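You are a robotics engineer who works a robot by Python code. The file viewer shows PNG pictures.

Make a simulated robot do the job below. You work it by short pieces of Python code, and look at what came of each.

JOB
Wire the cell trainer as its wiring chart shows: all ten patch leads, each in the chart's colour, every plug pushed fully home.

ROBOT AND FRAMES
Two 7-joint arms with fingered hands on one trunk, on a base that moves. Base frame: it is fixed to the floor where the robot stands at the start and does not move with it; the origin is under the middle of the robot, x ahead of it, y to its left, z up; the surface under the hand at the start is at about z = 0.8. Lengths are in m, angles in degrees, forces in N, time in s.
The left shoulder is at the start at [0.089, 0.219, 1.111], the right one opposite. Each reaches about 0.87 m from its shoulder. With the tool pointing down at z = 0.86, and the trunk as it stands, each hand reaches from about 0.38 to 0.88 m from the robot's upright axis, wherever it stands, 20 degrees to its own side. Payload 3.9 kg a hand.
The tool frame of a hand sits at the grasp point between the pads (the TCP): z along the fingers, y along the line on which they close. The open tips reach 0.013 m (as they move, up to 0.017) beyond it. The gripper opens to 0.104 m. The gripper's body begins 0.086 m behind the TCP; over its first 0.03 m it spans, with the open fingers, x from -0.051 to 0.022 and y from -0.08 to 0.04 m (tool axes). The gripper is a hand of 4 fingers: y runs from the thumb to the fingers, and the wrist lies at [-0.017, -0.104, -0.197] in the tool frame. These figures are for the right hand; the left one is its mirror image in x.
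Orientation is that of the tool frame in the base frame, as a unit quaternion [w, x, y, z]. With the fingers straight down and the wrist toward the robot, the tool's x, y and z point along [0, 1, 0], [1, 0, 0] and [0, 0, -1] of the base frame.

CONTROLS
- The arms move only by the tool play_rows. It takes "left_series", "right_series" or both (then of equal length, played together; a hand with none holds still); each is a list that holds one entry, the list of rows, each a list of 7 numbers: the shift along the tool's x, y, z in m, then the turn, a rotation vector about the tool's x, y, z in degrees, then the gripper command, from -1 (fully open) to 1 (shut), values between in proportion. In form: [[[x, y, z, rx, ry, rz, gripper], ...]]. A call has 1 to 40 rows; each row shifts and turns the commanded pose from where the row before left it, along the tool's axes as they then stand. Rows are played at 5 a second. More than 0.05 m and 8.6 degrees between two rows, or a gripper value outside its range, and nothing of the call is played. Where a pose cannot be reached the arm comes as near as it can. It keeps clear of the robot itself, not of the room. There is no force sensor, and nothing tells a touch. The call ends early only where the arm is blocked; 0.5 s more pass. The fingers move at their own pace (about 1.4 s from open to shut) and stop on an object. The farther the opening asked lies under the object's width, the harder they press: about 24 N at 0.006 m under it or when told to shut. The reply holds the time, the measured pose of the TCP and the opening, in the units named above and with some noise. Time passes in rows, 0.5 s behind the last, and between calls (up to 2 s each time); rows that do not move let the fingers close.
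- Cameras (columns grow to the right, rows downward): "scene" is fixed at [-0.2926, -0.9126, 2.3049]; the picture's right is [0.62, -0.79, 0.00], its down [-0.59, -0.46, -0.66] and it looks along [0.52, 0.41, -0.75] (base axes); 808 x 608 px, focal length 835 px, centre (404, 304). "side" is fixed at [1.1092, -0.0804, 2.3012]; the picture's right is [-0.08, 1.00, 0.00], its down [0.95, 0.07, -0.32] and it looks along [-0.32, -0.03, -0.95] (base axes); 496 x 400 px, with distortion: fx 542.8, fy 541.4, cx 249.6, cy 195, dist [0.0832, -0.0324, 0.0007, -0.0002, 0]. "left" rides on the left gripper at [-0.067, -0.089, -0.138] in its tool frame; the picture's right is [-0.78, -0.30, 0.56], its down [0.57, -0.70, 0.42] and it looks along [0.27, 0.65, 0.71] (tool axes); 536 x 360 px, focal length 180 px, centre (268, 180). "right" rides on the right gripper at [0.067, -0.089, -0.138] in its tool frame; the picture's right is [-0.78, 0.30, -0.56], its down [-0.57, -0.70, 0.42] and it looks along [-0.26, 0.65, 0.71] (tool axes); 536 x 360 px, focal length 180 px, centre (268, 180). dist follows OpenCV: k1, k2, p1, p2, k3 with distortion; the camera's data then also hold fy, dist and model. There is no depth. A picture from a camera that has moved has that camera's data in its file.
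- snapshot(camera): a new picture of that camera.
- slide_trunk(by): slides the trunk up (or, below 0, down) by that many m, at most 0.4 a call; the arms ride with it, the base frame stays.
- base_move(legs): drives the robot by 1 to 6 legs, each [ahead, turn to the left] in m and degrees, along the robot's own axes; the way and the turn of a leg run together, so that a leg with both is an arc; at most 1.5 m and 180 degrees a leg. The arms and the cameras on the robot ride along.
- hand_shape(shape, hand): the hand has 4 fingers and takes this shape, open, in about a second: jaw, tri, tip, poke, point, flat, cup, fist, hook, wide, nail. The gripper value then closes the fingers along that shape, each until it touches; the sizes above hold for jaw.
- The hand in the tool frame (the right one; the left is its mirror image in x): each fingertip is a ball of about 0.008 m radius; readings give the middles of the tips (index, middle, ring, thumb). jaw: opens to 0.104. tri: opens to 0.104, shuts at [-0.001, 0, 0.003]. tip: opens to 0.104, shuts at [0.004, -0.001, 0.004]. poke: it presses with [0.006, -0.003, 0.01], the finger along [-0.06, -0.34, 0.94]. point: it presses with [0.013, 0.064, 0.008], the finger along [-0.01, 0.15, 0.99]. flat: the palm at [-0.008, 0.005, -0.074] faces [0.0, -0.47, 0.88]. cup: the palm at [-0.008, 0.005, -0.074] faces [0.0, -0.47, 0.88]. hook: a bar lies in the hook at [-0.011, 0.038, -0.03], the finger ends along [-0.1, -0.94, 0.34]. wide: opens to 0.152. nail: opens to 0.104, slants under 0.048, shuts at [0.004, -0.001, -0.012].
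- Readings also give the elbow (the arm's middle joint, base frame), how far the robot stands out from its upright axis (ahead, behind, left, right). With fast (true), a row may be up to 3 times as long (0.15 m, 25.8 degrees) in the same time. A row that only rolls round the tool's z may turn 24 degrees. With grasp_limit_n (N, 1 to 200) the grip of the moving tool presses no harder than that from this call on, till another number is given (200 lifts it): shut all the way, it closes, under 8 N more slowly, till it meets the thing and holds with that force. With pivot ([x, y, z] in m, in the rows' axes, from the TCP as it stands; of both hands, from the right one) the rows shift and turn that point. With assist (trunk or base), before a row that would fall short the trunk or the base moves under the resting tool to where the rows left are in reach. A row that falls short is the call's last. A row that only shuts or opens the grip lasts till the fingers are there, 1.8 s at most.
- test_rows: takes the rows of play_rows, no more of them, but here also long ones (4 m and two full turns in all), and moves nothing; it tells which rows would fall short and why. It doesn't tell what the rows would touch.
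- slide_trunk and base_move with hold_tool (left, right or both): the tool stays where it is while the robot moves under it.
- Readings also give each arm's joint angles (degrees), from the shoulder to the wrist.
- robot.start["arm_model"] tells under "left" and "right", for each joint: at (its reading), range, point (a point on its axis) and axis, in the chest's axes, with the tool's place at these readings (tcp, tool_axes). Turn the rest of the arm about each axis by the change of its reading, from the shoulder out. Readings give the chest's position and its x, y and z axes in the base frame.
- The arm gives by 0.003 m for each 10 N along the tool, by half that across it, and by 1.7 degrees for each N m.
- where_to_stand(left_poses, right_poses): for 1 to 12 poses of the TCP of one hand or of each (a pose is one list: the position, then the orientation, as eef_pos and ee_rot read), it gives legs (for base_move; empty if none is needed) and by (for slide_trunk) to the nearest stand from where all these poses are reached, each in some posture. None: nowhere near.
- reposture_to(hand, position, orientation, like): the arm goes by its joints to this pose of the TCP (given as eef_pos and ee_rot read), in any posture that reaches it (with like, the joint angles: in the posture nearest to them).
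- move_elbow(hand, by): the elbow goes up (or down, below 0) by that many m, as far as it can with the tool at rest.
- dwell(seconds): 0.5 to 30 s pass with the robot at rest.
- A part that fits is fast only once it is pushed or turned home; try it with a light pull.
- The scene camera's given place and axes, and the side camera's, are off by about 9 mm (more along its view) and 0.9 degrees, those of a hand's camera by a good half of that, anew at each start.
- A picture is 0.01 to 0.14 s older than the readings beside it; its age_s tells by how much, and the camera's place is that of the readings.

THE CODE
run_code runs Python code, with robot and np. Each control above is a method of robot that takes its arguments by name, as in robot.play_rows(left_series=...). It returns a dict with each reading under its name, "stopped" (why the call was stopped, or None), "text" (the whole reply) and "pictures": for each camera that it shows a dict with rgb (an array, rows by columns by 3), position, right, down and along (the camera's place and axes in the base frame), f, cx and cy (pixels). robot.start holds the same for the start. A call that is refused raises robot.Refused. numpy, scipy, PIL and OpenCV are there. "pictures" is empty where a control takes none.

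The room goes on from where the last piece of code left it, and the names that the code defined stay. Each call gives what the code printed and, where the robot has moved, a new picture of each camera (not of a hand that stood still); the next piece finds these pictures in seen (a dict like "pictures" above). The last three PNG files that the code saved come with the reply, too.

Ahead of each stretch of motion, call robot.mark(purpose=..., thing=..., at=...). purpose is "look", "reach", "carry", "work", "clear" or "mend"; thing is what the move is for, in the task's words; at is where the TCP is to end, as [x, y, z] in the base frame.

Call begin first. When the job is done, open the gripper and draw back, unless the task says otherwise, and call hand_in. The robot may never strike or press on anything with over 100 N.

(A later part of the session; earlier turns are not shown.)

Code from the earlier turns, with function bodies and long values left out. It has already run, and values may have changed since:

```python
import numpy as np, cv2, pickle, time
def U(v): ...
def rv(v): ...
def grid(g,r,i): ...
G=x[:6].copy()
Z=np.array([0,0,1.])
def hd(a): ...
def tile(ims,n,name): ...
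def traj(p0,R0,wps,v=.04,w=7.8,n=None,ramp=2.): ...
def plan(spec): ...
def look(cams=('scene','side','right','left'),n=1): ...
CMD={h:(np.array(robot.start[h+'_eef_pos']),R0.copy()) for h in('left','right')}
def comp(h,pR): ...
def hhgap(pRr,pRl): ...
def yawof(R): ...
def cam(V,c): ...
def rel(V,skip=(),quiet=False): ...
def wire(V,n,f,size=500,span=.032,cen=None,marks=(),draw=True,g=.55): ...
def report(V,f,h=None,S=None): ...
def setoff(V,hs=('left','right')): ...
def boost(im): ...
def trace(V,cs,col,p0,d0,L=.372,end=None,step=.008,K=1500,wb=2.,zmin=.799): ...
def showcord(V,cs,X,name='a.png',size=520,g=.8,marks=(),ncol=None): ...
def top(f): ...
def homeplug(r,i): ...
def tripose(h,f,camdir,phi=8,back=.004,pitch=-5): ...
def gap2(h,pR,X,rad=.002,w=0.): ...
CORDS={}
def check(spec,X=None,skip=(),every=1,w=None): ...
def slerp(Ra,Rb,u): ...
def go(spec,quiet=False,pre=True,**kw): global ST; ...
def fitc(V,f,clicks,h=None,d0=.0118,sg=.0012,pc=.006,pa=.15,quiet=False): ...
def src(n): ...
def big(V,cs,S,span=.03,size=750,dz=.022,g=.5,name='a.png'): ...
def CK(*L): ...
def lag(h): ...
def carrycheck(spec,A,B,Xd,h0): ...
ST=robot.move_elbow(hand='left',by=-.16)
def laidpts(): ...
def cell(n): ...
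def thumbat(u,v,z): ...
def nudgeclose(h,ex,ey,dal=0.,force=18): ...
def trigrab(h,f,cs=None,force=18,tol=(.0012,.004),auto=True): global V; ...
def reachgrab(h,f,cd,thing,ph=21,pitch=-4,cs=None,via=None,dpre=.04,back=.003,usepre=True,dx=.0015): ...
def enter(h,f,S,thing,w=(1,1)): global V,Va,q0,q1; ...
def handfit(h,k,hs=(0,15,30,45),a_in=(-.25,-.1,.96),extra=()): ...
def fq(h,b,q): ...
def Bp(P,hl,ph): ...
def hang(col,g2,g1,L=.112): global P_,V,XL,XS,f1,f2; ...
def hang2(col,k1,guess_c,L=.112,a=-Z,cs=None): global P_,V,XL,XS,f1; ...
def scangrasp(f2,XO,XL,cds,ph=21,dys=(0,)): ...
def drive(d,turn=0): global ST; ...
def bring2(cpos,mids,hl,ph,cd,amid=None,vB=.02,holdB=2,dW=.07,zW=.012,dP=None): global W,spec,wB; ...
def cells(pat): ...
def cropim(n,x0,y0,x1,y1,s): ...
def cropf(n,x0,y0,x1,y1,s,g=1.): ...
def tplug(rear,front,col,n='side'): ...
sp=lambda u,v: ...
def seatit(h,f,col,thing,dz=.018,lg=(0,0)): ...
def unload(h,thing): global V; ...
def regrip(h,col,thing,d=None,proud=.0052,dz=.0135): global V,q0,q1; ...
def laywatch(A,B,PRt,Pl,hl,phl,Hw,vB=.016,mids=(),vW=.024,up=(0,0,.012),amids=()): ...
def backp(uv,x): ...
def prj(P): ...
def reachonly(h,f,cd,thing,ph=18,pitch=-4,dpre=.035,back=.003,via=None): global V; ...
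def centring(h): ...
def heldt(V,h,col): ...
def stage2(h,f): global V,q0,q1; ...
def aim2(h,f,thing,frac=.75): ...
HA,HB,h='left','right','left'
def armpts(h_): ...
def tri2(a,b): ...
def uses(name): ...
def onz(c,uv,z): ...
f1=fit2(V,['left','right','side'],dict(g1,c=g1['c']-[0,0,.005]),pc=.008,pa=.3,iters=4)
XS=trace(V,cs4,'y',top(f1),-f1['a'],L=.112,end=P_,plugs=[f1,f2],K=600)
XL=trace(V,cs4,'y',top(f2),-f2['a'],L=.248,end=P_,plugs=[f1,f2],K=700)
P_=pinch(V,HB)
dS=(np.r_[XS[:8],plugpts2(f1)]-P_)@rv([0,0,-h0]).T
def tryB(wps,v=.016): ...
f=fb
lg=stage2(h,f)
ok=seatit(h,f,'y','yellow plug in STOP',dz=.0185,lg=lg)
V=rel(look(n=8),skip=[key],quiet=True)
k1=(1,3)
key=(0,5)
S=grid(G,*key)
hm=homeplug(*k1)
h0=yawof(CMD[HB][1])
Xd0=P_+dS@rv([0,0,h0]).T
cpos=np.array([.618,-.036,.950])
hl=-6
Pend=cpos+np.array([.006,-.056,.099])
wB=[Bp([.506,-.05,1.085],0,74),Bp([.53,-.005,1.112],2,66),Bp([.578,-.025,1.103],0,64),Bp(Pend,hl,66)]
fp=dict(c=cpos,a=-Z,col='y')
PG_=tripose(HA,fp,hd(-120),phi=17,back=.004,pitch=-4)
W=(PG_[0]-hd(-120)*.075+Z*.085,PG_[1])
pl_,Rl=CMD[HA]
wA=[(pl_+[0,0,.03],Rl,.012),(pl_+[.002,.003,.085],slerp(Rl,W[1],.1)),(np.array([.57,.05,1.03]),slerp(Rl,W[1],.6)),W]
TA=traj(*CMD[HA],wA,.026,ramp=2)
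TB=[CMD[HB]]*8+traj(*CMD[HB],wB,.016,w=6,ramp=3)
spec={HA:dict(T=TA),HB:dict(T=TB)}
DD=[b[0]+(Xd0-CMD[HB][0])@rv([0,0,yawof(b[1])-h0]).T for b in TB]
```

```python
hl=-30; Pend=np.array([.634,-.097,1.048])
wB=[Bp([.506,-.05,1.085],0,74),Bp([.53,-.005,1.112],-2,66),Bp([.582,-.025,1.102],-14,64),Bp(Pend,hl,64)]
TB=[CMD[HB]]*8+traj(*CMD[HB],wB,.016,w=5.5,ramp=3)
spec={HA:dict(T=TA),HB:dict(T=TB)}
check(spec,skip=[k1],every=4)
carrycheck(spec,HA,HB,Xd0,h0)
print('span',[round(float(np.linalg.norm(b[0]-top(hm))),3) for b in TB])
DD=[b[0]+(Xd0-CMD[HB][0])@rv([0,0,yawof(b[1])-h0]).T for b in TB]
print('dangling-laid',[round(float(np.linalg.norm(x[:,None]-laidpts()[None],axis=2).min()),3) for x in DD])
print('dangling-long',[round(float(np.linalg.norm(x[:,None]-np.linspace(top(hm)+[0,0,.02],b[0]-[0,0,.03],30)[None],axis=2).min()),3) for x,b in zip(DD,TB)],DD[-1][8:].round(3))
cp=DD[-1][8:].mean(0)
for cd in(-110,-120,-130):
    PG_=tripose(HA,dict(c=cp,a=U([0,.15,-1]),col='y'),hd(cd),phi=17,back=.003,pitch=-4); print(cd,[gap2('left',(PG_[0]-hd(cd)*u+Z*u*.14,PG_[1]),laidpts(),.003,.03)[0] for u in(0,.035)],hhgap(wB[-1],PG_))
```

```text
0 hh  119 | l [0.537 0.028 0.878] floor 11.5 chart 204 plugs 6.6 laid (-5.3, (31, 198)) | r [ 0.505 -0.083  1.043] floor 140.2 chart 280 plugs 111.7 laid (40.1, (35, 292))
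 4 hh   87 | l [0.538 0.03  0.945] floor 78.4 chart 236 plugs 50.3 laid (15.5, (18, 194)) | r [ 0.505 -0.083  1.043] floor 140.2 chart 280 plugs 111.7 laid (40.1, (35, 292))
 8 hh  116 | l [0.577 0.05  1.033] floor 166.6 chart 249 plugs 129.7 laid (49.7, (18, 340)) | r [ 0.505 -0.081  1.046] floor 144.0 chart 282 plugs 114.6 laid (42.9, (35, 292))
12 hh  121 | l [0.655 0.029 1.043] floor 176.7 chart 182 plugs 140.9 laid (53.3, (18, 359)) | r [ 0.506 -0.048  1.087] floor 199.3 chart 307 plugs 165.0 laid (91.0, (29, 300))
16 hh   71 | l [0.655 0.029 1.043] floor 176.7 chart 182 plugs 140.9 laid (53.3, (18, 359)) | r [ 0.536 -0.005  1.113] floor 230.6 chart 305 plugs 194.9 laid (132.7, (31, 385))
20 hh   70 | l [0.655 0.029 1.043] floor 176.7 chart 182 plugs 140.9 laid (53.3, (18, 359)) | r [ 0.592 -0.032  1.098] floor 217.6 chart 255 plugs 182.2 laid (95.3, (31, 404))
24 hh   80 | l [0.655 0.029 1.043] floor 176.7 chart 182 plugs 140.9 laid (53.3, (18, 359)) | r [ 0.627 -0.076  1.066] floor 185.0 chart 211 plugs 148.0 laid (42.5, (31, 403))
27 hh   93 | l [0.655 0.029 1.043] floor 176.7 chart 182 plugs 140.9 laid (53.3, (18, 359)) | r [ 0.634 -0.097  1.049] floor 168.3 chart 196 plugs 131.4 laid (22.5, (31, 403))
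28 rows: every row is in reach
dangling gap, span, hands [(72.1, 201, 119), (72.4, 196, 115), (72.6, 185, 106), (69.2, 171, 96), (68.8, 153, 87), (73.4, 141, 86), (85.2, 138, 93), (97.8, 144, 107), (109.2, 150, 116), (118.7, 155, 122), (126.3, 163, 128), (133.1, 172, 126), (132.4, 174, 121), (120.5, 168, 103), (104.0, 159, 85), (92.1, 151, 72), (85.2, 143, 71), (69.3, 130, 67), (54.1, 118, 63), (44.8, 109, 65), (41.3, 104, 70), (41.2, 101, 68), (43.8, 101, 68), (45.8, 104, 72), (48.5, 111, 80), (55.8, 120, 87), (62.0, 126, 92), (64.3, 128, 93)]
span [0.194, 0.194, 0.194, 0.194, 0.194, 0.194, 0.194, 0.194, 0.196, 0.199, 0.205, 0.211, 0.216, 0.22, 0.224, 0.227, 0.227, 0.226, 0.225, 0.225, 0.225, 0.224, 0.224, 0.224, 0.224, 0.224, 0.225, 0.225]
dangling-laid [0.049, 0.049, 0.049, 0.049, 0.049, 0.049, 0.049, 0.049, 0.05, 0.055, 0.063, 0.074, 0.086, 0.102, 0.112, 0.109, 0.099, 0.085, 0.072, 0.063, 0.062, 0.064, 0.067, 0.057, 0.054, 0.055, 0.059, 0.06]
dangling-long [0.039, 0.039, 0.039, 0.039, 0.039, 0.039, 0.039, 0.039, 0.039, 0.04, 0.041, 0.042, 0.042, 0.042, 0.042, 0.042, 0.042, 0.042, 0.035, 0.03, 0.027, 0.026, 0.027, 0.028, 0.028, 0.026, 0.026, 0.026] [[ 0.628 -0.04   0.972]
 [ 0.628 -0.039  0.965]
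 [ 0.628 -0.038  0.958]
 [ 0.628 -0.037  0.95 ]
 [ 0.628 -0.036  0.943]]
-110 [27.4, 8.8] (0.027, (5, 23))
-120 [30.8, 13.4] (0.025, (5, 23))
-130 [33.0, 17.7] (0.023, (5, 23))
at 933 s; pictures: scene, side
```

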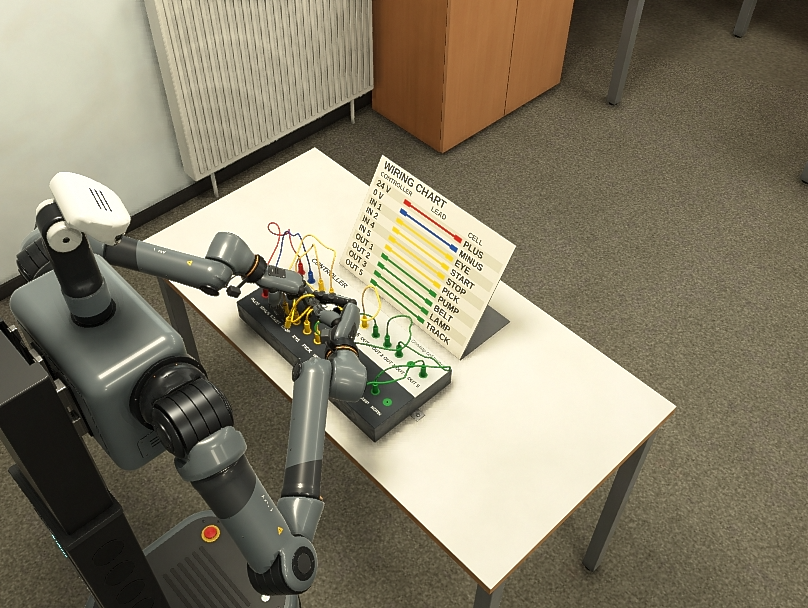

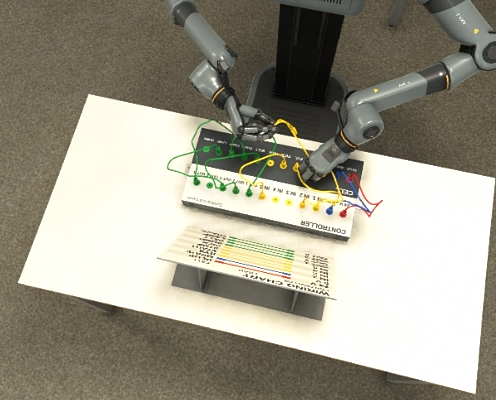

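```python
robot.mark(purpose='carry',thing='yellow lead, second plug to IN 4',at=[float(x) for x in wB[-1][0]])
go(spec); V=look(n=1); V=look(n=2); V=look(n=2); hang2('y',k1,cp,cs=['left','right','side'])
big(V,['left','right'],f1['c'],span=.03,dz=0,g=.8,name='c.png'); tile([boost(wire(V,n_,f1,450,.03,cen=f1['c'],g=.8)) for n_ in('left','right','scene')],3,'b.png')
```

```text
28 rows, clock 939.5
  left [0.6538 0.0296 1.043 ] err [-1.5  0.4  0.2] w 0.0253 q [41, 61, -38, 116, 63, -58, 41]
  right [ 0.6332 -0.0962  1.0471] err [-1.   0.4 -1.8] w 0.0 q [12, 19, -30, 119, 3, -50, 94]
c [ 0.6261 -0.0432  0.9502] lean(deg x,y) [0.3 7.4] sd [0.32 0.3  0.39] rms 0.10
pinch [ 0.6338 -0.0931  1.0456]
[[0.54, 0.03, 0.888], [0.545, 0.023, 0.919], [0.553, 0.013, 0.948], [0.559, -0.007, 0.972], [0.563, -0.026, 0.998], [0.572, -0.044, 1.023], [0.59, -0.064, 1.036], [0.615, -0.084, 1.032]]
[[0.626, -0.046, 0.972], [0.627, -0.05, 0.995], [0.629, -0.057, 1.018], [0.63, -0.066, 1.04], [0.631, -0.083, 1.056]]
at 940 s; pictures: scene, right, left, side, a.png, c.png, b.png
```

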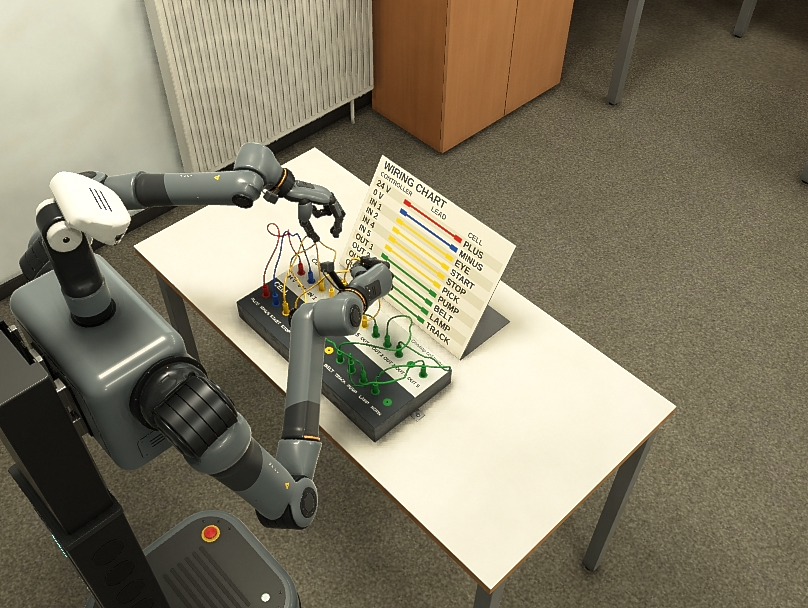

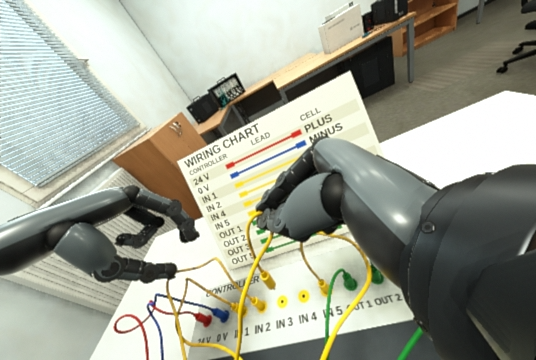

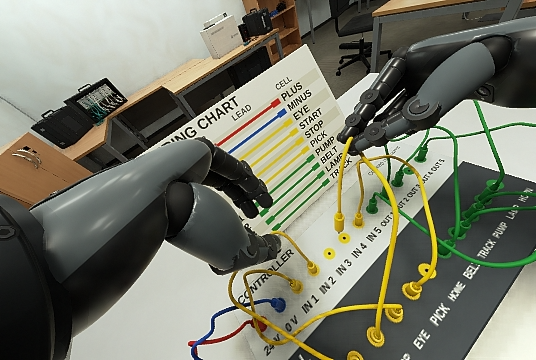

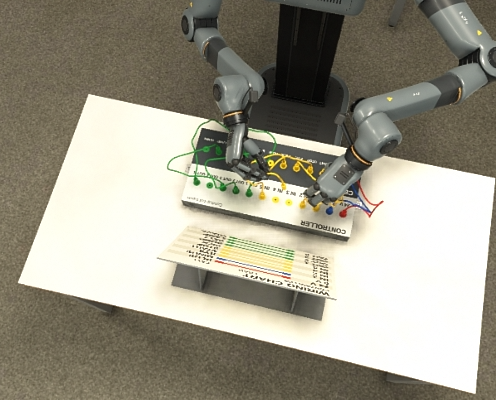

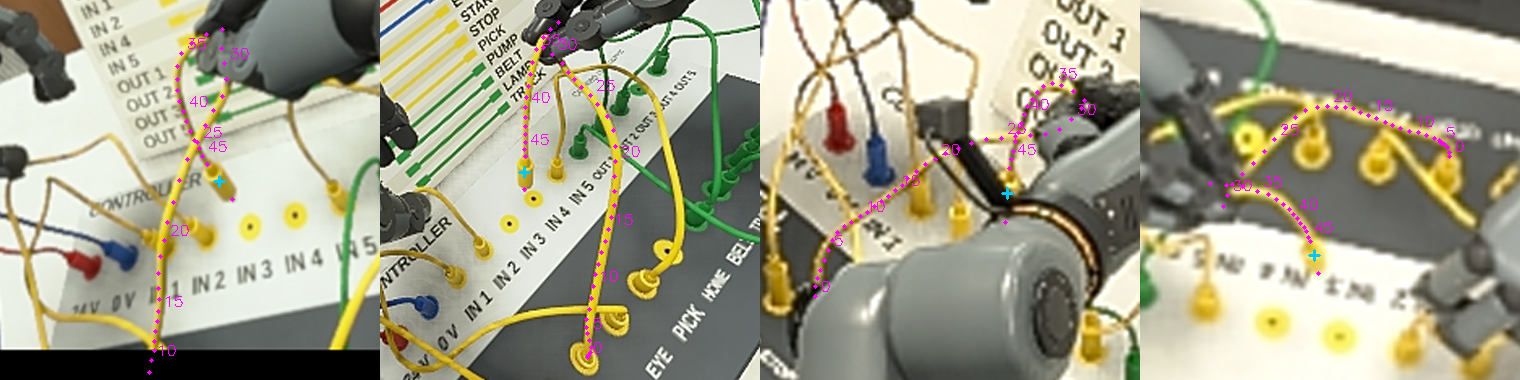

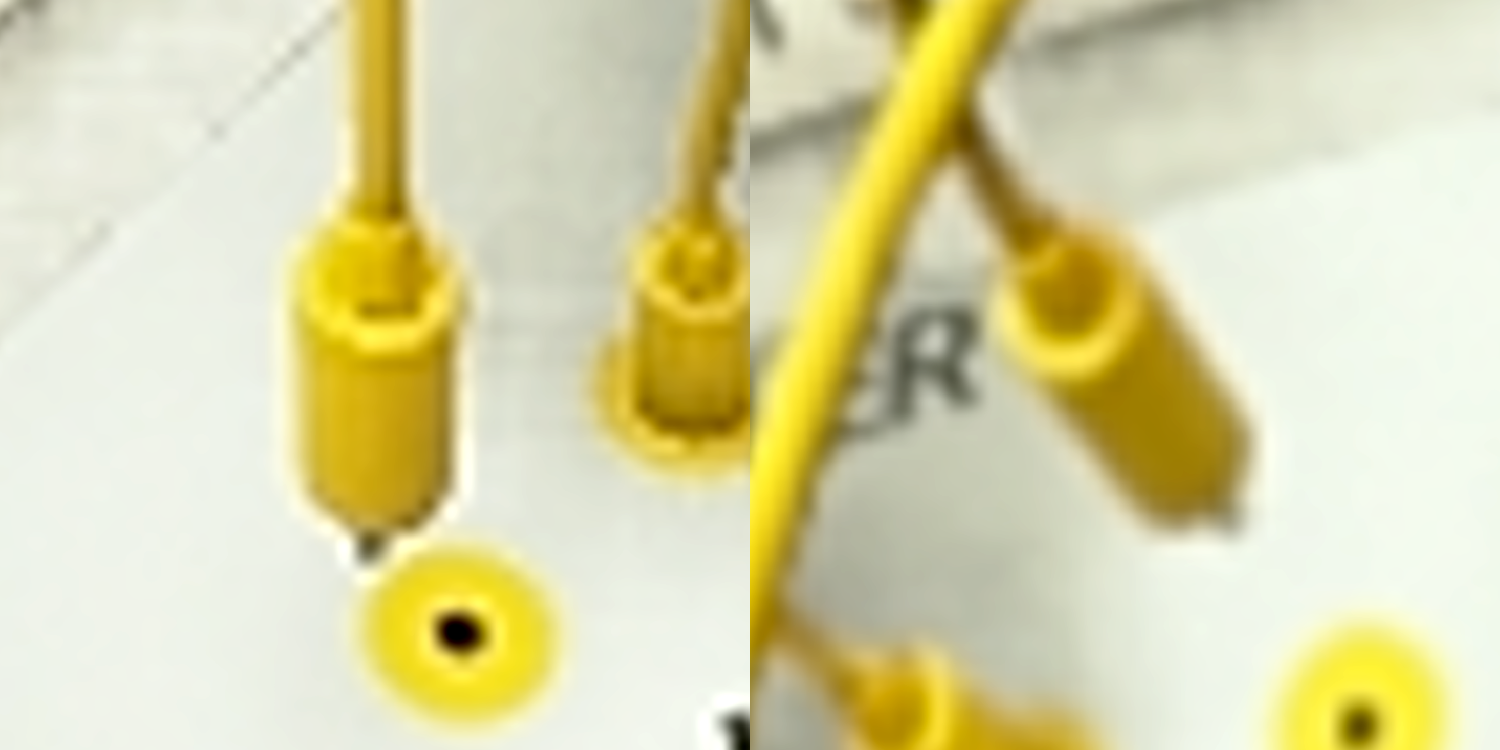

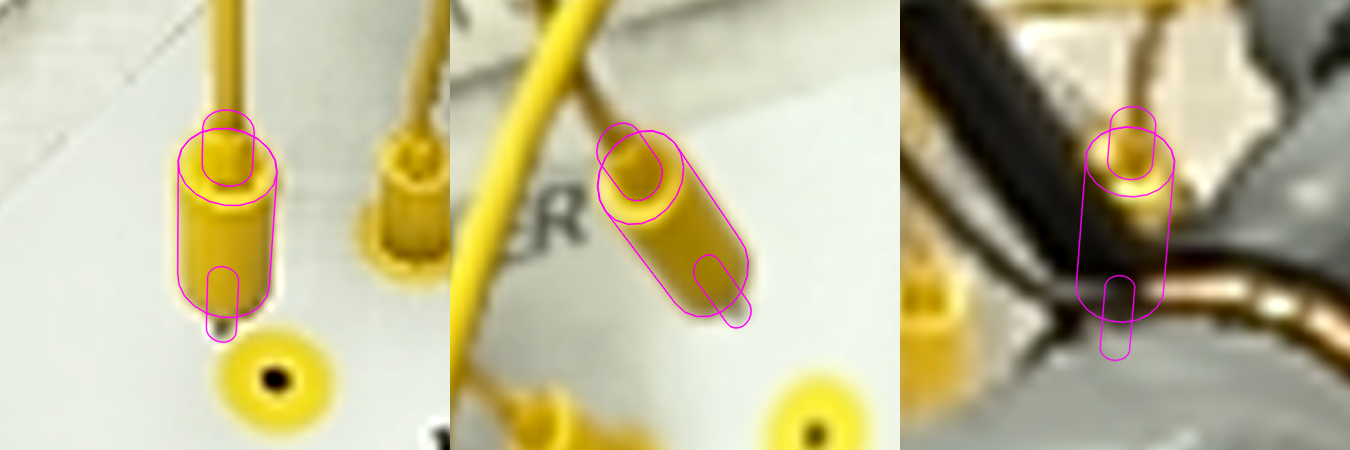

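```python
old={k:v.copy() for k,v in CORDS.items()}
hm3=homeplug(0,3); X32=trace(V,['right','left','scene'],'y',top(hm3),Z,L=.15,plugs=[hm3],K=1200); print(X32[::2].round(3).tolist()); print(old['3-2'][::-1][:19:2].round(3).tolist())
hm6=homeplug(0,6); X65=trace(V,['right','left','side'],'y',top(hm6),Z,L=.15,plugs=[hm6],K=1200); print(X65[::2].round(3).tolist())
showcord(V,['left','right','scene'],np.r_[X32,X65],size=550,ncol=3)
for cd in(-110,-120,-130,-140):
    PG_=tripose('left',f1,hd(cd),phi=17,back=.003,pitch=-4); pre=(PG_[0]-hd(cd)*.03+Z*.005,PG_[1])
    pp=plan({'left':dict(wps=[comp('left',pre),comp('left',PG_)+(.013,)],v=.028)})['left'][0]
    print(cd,round(yawof(PG_[1])),'laid',min(gap2('left',q,np.r_[laidpts(),X32,X65],.003,.03)[0] for q in pp),'long',min(gap2('left',q,XL,.002,.03)[0] for q in pp),'short',min(gap2('left',q,XS,.002,.03)[0] for q in pp),'hands',min(hhgap(CMD['right'],q)[0] for q in pp))
```

```text
[[0.644, 0.014, 0.888], [0.645, 0.014, 0.904], [0.647, 0.016, 0.92], [0.65, 0.017, 0.936], [0.654, 0.015, 0.951], [0.661, 0.015, 0.965], [0.673, 0.02, 0.973], [0.683, 0.03, 0.965], [0.691, 0.037, 0.953], [0.695, 0.041, 0.938]]
[[0.644, 0.014, 0.888], [0.645, 0.015, 0.904], [0.646, 0.018, 0.92], [0.651, 0.019, 0.935], [0.656, 0.02, 0.95], [0.662, 0.022, 0.965], [0.672, 0.03, 0.974], [0.673, 0.046, 0.976], [0.67, 0.061, 0.981], [0.668, 0.075, 0.988]]
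[[0.627, -0.099, 0.888], [0.628, -0.099, 0.904], [0.624, -0.1, 0.92], [0.624, -0.099, 0.936], [0.626, -0.1, 0.952], [0.627, -0.101, 0.968], [0.634, -0.109, 0.979], [0.638, -0.124, 0.983], [0.63, -0.137, 0.981], [0.62, -0.149, 0.977]]
-110 -19 laid 4.2 long 4.0 short 5.6 hands 0.024
-120 -29 laid 8.9 long 10.9 short 4.4 hands 0.022
-130 -39 laid 12.8 long 18.2 short 3.1 hands 0.02
-140 -49 laid 18.1 long 18.6 short 1.7 hands 0.018
at 940 s; pictures: a.png
```

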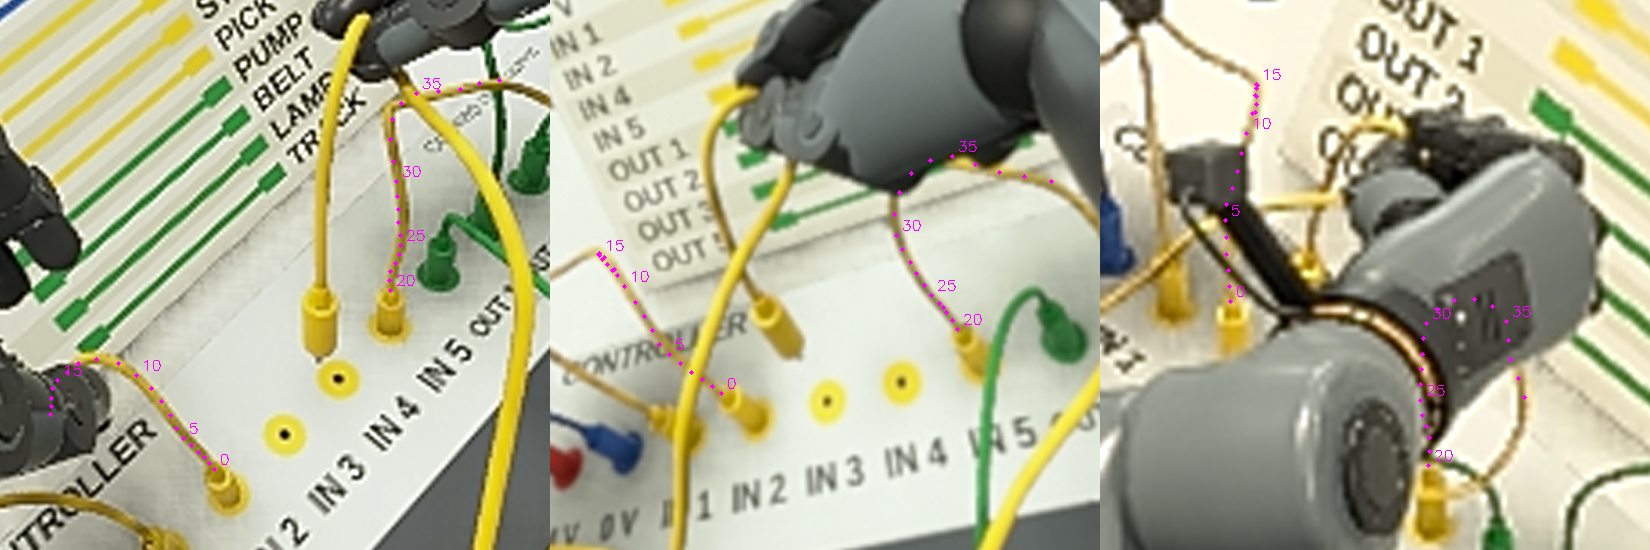

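```python
print(h,key,S,f1['c'],f1['a'])
reachonly('left',f1,-125,'second yellow plug',ph=19,dpre=.03)
```

```text
left (0, 5) [ 0.6327 -0.0614  0.8531] [ 0.6261 -0.0432  0.9502] [ 0.0048  0.1288 -0.9917]
laid 14.8 hands 0.024
c [ 0.6261 -0.0432  0.9502] lean(deg x,y) [0.3 7.4] sd [0.32 0.3  0.39] rms 0.10
   in hand c [ 2.1 -0.3  5.4] a [ 0.328 -0.064  0.942] tips along [-6.6 -0.5 -1.2] dist [23.9 23.9 24. ]
axis off centre mm [ 0.5 -0.2] tips along -1.8
at 942 s; pictures: scene, left, side, a.png, b.png
```

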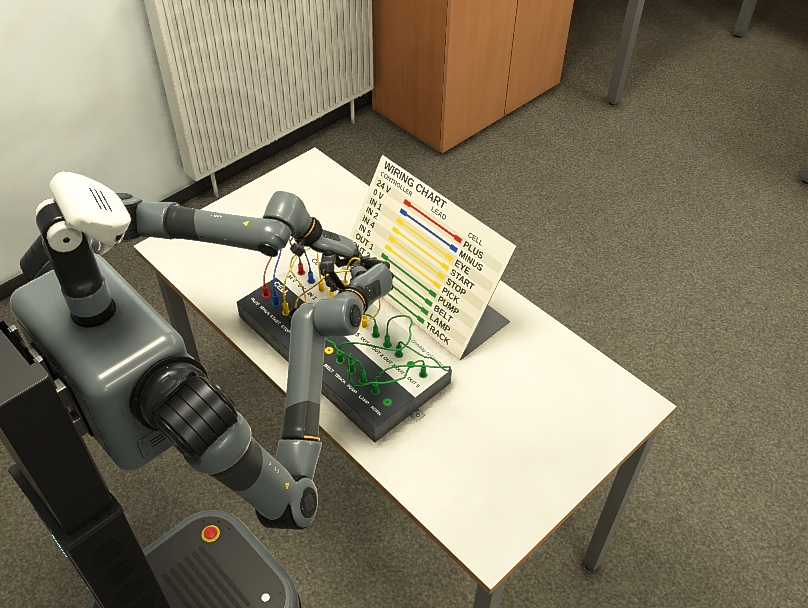

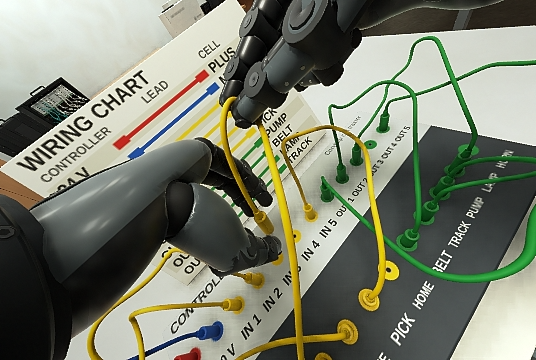

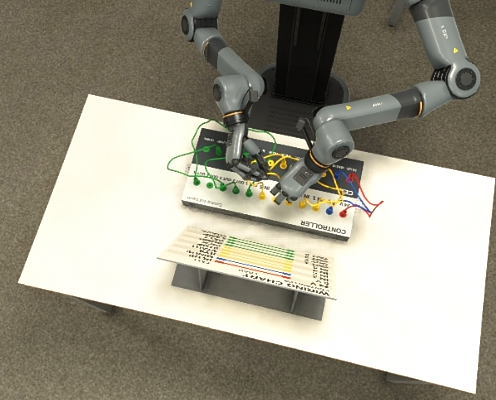

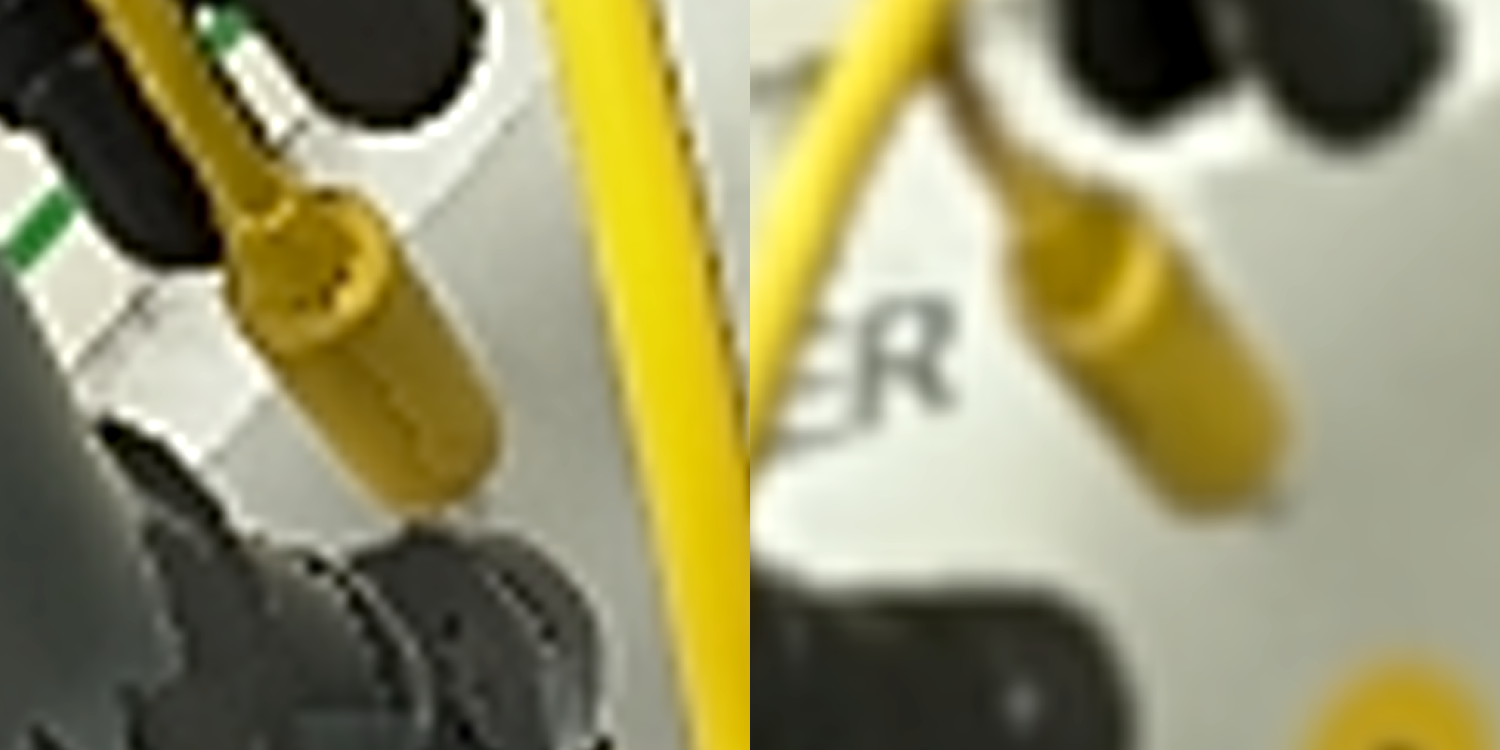

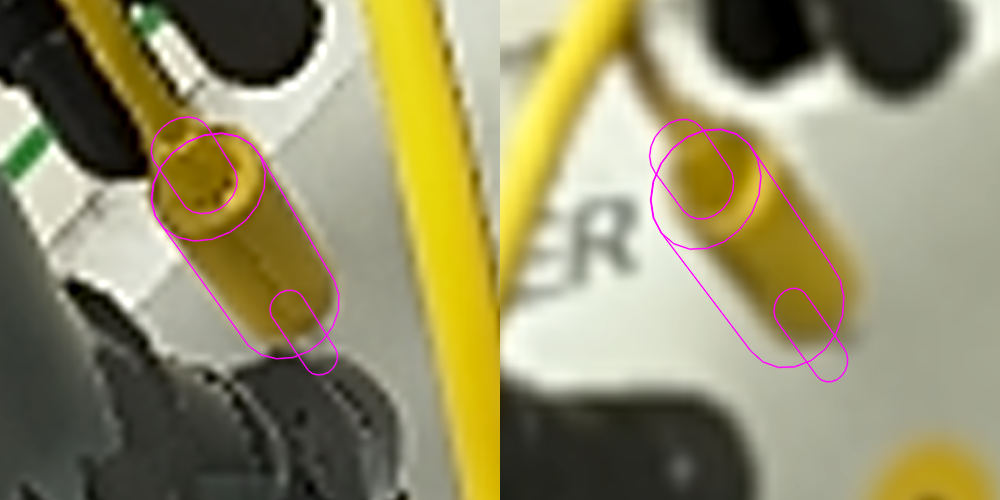

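```python
ck=CK(('left','ring',262,328,.6),('left','ring',305,342,.4),('left','ring',365,305,.4),('left','ring',385,245,.4),('left','ring',345,197,.5),('left','top',255,205,.6),('left','edge',442,300,.5),('left','edge',320,420,.5),('left','fring',430,516,.6),('left','fring',498,450,.6),
      ('right','ring',1065,325,.6),('right','ring',1100,337,.5),('right','ring',1150,295,.5),('right','ring',1160,235,.6),('right','top',1030,185,.9),('right','edge',1228,305,.6),('right','edge',1105,420,.6),('right','fring',1220,518,.7),('right','fring',1288,440,.7))
fg=fitc(V,f1,ck,None,pc=.004,pa=.15); report(V,fg,h); centring(h)
tile([boost(wire(V,n_,fg,750,.026,cen=f1['c'],g=.8)) for n_ in('left','right')],2,'b.png')
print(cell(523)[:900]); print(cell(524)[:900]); print(np.round(np.array(ST[h+'_fingertips'])[[0,1,3]]*1e3,1).tolist())
```

```text
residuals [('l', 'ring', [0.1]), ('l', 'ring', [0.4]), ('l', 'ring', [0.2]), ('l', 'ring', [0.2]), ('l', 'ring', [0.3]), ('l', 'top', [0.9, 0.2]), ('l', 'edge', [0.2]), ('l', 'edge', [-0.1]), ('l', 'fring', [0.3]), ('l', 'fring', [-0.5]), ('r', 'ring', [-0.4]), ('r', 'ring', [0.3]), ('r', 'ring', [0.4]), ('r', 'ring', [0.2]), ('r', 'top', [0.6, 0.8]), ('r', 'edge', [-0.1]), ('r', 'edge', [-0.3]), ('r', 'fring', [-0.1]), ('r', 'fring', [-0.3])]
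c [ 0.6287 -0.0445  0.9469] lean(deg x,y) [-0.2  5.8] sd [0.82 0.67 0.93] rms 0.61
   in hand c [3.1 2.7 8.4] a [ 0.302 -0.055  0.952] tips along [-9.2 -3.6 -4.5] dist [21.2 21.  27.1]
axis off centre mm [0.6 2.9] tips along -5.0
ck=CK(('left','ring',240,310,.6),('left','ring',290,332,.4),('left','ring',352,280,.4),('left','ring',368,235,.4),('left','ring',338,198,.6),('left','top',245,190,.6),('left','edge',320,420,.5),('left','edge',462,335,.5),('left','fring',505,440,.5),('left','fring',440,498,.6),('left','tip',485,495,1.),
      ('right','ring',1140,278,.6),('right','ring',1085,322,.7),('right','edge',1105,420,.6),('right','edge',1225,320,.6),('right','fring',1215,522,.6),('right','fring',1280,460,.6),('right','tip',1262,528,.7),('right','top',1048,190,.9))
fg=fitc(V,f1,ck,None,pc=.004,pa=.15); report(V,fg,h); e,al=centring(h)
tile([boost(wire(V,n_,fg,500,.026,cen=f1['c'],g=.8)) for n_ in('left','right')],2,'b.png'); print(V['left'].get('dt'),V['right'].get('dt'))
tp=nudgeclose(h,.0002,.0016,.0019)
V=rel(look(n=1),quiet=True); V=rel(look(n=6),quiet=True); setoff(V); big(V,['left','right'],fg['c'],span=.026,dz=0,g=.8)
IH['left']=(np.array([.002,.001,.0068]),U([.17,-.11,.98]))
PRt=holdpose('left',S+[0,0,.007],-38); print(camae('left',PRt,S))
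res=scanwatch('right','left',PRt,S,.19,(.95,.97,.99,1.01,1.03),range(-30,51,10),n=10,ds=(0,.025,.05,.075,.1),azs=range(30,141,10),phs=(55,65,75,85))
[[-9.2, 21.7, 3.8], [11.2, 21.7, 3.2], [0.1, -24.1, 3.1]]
at 942 s; pictures: b.png
```

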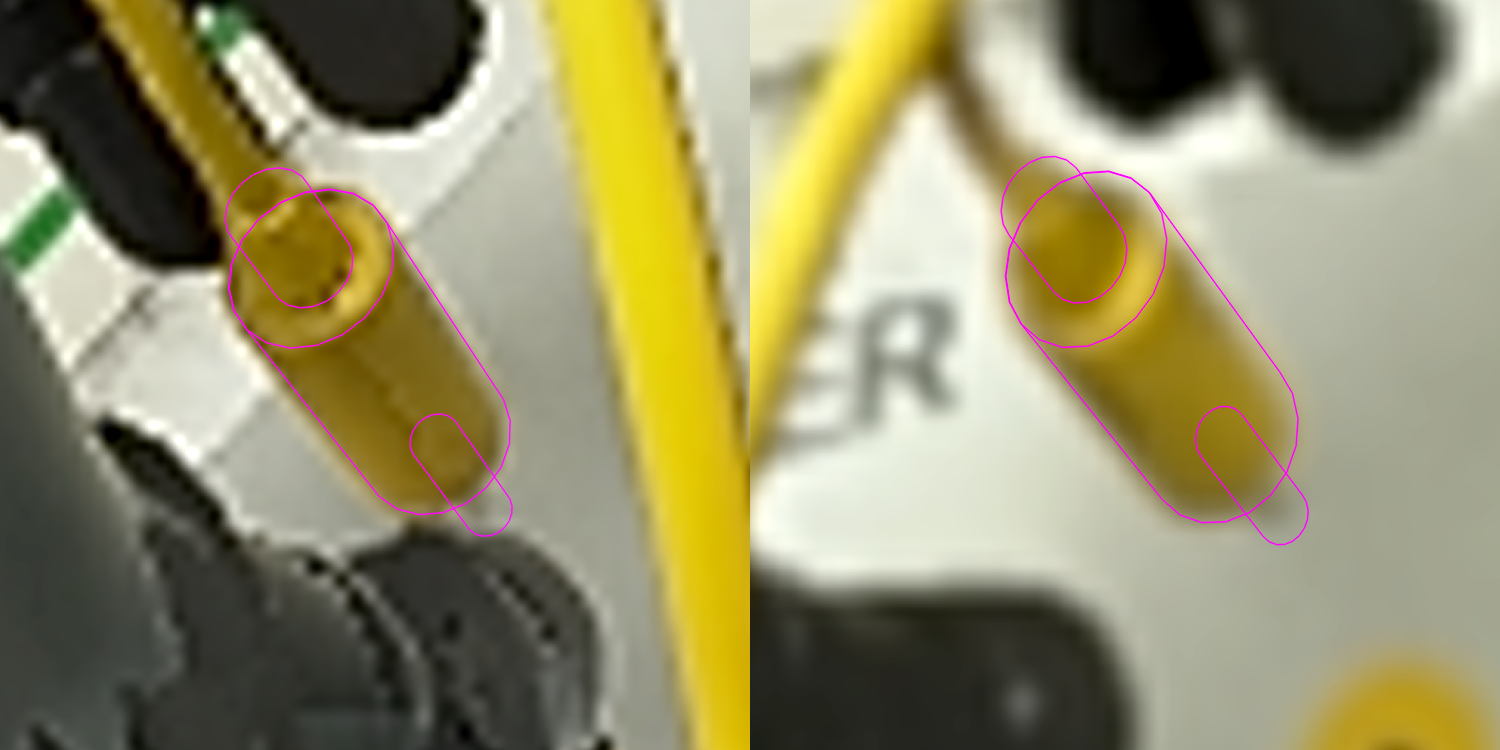

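```python
for n in('left','right'):
    c=cam(V,n); print(n,c['t'],U(fg['c']-c['t']).round(3),np.linalg.norm(fg['c']-c['t']).round(3))
print((fg['c']-f1['c'])*1e3)
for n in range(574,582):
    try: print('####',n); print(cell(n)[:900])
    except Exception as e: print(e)
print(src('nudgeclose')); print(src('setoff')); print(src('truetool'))
```

```text
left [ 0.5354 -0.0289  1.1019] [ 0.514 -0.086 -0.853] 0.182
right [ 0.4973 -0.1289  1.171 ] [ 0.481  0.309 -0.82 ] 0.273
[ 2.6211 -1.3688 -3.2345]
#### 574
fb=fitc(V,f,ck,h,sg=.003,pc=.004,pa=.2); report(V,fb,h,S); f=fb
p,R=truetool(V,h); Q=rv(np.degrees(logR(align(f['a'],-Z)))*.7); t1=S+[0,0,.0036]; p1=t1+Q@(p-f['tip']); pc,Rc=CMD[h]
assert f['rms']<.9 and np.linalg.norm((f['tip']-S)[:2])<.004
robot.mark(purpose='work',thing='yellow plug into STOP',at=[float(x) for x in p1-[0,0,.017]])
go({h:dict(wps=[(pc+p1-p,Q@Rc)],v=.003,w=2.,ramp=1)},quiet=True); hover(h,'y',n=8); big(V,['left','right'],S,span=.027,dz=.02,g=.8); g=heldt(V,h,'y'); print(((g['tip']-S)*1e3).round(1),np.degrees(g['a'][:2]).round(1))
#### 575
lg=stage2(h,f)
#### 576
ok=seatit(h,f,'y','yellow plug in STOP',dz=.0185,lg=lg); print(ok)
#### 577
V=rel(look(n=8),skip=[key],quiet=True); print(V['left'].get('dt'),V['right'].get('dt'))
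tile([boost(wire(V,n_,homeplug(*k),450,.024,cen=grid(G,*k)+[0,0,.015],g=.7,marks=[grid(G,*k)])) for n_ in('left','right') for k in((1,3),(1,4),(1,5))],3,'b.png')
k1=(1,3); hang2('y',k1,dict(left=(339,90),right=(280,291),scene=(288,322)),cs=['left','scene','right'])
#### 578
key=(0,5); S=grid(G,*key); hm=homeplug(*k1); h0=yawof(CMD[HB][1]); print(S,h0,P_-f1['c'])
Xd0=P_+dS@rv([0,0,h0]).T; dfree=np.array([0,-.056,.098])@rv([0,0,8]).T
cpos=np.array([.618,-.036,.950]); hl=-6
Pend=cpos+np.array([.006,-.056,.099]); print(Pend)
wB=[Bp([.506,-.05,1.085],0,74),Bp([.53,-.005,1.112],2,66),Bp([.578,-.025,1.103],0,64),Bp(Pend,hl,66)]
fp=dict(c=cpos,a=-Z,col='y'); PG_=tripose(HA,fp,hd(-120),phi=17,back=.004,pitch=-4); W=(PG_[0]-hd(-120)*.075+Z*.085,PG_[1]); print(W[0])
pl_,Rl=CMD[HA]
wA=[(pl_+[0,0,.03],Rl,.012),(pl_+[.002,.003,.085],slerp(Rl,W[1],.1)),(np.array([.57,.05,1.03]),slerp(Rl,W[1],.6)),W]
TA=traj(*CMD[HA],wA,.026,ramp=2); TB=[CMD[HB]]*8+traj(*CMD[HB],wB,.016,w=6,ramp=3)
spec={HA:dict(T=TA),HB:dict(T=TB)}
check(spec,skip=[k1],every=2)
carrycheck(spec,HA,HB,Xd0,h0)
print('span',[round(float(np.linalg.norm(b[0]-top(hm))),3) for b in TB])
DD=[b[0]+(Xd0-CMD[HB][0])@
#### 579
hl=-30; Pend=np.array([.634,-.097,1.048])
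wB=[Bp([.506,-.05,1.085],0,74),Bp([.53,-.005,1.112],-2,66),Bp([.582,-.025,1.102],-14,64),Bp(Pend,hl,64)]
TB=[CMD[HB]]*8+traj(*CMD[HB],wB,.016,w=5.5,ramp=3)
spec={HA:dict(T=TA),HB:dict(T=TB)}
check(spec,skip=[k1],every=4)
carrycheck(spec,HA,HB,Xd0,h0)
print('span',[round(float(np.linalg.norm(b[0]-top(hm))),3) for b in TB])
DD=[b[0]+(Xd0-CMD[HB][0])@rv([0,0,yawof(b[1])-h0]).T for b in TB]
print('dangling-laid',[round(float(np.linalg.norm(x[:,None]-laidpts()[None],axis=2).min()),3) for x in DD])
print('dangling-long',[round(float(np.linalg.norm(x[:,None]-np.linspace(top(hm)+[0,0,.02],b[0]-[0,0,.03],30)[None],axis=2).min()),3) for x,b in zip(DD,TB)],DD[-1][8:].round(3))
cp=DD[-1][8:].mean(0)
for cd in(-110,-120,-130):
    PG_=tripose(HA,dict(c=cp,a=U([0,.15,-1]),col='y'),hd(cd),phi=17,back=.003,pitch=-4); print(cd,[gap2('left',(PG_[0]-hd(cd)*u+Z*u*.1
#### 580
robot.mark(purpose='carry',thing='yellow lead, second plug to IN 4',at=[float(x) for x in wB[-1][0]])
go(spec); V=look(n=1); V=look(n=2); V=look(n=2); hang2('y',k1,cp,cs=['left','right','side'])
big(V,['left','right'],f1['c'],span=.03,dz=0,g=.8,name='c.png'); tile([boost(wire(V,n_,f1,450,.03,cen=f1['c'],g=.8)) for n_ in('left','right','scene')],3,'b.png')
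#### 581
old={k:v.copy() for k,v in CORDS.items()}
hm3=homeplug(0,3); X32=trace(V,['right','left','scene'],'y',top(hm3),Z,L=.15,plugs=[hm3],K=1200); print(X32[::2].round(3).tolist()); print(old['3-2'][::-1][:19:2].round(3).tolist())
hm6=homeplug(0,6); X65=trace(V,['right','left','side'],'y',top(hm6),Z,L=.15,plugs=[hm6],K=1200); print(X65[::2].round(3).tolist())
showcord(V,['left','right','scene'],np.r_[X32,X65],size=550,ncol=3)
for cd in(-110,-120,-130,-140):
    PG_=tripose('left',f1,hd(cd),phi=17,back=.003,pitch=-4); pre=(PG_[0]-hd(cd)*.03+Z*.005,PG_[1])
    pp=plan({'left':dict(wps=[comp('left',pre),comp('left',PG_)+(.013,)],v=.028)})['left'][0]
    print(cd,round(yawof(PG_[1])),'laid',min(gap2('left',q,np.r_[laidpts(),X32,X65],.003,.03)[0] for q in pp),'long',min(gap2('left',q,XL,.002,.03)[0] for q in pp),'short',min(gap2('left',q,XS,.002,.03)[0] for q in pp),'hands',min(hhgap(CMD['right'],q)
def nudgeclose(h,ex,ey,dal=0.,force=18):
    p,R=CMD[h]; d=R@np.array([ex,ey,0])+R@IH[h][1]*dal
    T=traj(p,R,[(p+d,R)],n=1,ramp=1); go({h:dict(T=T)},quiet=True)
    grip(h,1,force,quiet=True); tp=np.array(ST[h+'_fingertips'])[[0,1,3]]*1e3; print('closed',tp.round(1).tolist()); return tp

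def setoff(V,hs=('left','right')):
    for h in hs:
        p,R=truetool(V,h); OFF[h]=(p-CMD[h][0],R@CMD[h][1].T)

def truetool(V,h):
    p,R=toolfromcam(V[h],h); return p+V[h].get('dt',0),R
at 942 s; pictures: none, as the robot has not moved
```

```python
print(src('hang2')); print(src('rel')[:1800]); print(V['left'].get('dt'),V['right'].get('dt'))
V2=look(n=8)
V3=rel(look(n=8))
tile([boost(wire(VV,n_,f1,500,.026,cen=f1['c'],g=.8)) for VV in(V2,V3) for n_ in('left','right')],2,'b.png')
```

```text
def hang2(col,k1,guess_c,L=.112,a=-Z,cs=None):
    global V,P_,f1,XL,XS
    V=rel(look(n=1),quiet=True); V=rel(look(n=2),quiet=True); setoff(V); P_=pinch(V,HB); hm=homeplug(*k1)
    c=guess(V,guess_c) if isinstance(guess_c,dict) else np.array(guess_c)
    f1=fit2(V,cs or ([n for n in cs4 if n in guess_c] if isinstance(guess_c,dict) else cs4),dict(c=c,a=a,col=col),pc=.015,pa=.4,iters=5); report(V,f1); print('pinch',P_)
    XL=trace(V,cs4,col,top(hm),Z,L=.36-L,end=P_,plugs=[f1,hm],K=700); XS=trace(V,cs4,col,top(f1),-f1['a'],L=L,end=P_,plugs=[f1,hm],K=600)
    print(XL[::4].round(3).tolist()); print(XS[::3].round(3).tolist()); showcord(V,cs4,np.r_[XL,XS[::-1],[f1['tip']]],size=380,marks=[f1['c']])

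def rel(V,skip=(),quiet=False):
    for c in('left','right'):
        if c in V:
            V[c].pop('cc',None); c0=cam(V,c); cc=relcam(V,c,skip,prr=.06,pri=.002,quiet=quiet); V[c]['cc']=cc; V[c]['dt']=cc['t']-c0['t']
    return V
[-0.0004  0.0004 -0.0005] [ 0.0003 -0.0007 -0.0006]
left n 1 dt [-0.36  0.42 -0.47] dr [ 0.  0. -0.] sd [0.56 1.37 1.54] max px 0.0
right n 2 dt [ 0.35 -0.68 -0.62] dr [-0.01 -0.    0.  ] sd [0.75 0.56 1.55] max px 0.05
at 942 s; pictures: b.png
```

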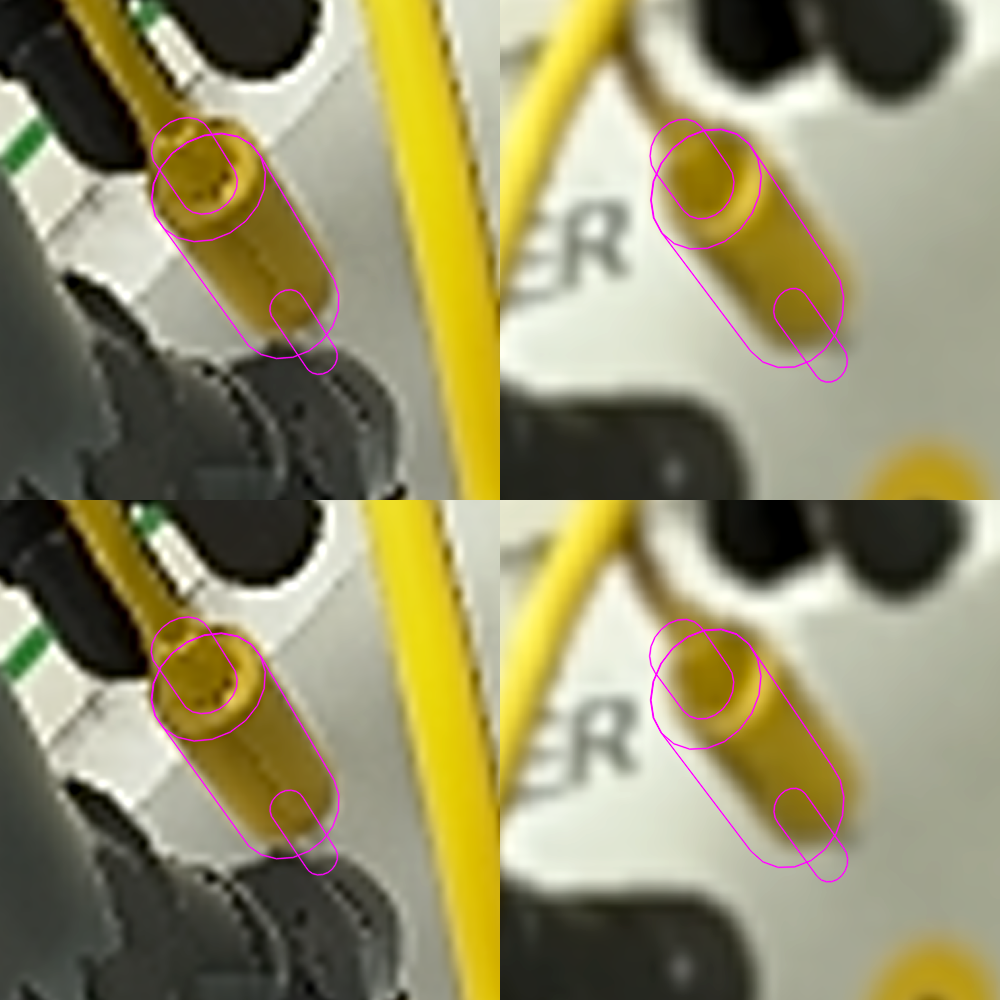

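```python
for VV in (V2,V3):
  for pc in(.004,.0012):
    g_=fitc(VV,f1,ck,None,pc=pc,pa=.15,quiet=True); report(VV,g_,h); centring(h)
tile([boost(wire(V3,n_,f1,500,.05,cen=f1['c'],g=.8)) for n_ in('scene','side')],2,'b.png')
```

```text
c [ 0.6276 -0.0447  0.9498] lean(deg x,y) [0.3 5.8] sd [0.81 0.66 0.94] rms 0.59
   in hand c [2.  1.3 6.3] a [ 0.307 -0.048  0.95 ] tips along [-6.8 -1.1 -2.4] dist [22.4 22.6 25.5]
axis off centre mm [0.1 1.4] tips along -2.7
c [ 0.6274 -0.0446  0.9501] lean(deg x,y) [0.3 5.9] sd [0.76 0.64 0.72] rms 0.67
   in hand c [1.8 1.  6. ] a [ 0.308 -0.05   0.95 ] tips along [-6.5 -0.8 -2. ] dist [22.6 22.9 25.3]
axis off centre mm [0.1 1.1] tips along -2.4
c [ 0.6287 -0.0445  0.9469] lean(deg x,y) [-0.2  5.8] sd [0.82 0.67 0.93] rms 0.61
   in hand c [3.1 2.7 8.4] a [ 0.302 -0.055  0.952] tips along [-9.2 -3.6 -4.5] dist [21.2 21.  27.1]
axis off centre mm [0.6 2.9] tips along -5.0
c [ 0.6279 -0.0445  0.9484] lean(deg x,y) [0.1 5.6] sd [0.76 0.65 0.71] rms 0.81
   in hand c [2.3 2.  7.1] a [ 0.303 -0.05   0.952] tips along [-7.7 -2.  -3.2] dist [21.8 21.9 26.3]
axis off centre mm [0.2 2.1] tips along -3.6
at 942 s; pictures: b.png
```

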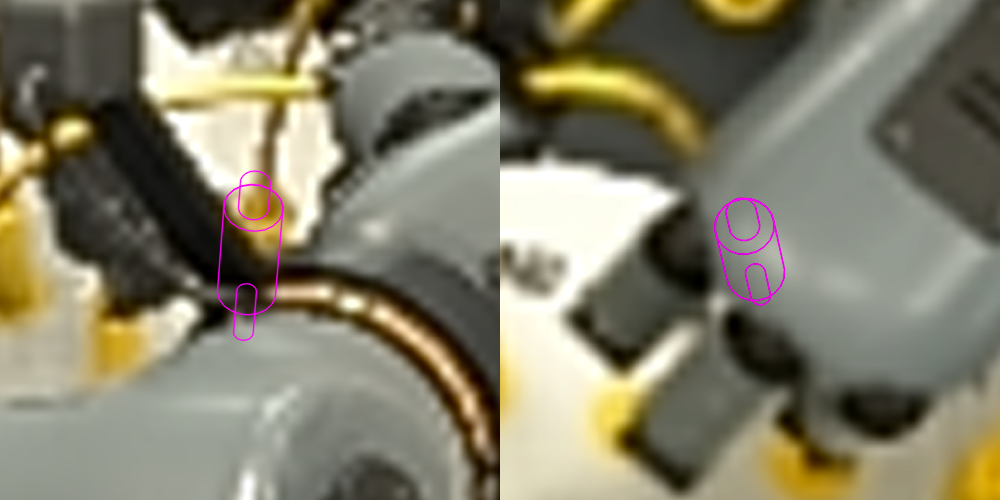

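```python
V=V3; fg=fitc(V,f1,ck,None,pc=.0012,pa=.15,quiet=True); report(V,fg,h)
robot.mark(purpose='reach',thing='second yellow plug',at=[float(x) for x in CMD[h][0]])
tp=nudgeclose(h,-.0001,.0022,.0005)
V=rel(look(n=1),quiet=True); V=rel(look(n=6),quiet=True); setoff(V); big(V,['left','right'],fg['c'],span=.026,dz=0,g=.8)
print(np.round(np.array(ST[h+'_fingertips'])[[0,1,3]]*1e3,1).tolist(),ST[h+'_width'])
```

```text
c [ 0.6279 -0.0445  0.9484] lean(deg x,y) [0.1 5.6] sd [0.76 0.65 0.71] rms 0.81
   in hand c [2.3 2.  7.1] a [ 0.303 -0.05   0.952] tips along [-7.7 -2.  -3.2] dist [21.8 21.9 26.3]
closed [[-6.8, 6.1, 4.3], [11.4, 6.3, 3.6], [1.2, -11.4, 2.8]]
[[-6.8, 6.1, 4.3], [11.4, 6.3, 3.6], [1.2, -11.4, 2.8]] 0.0012
at 945 s; pictures: scene, left, side, a.png
```

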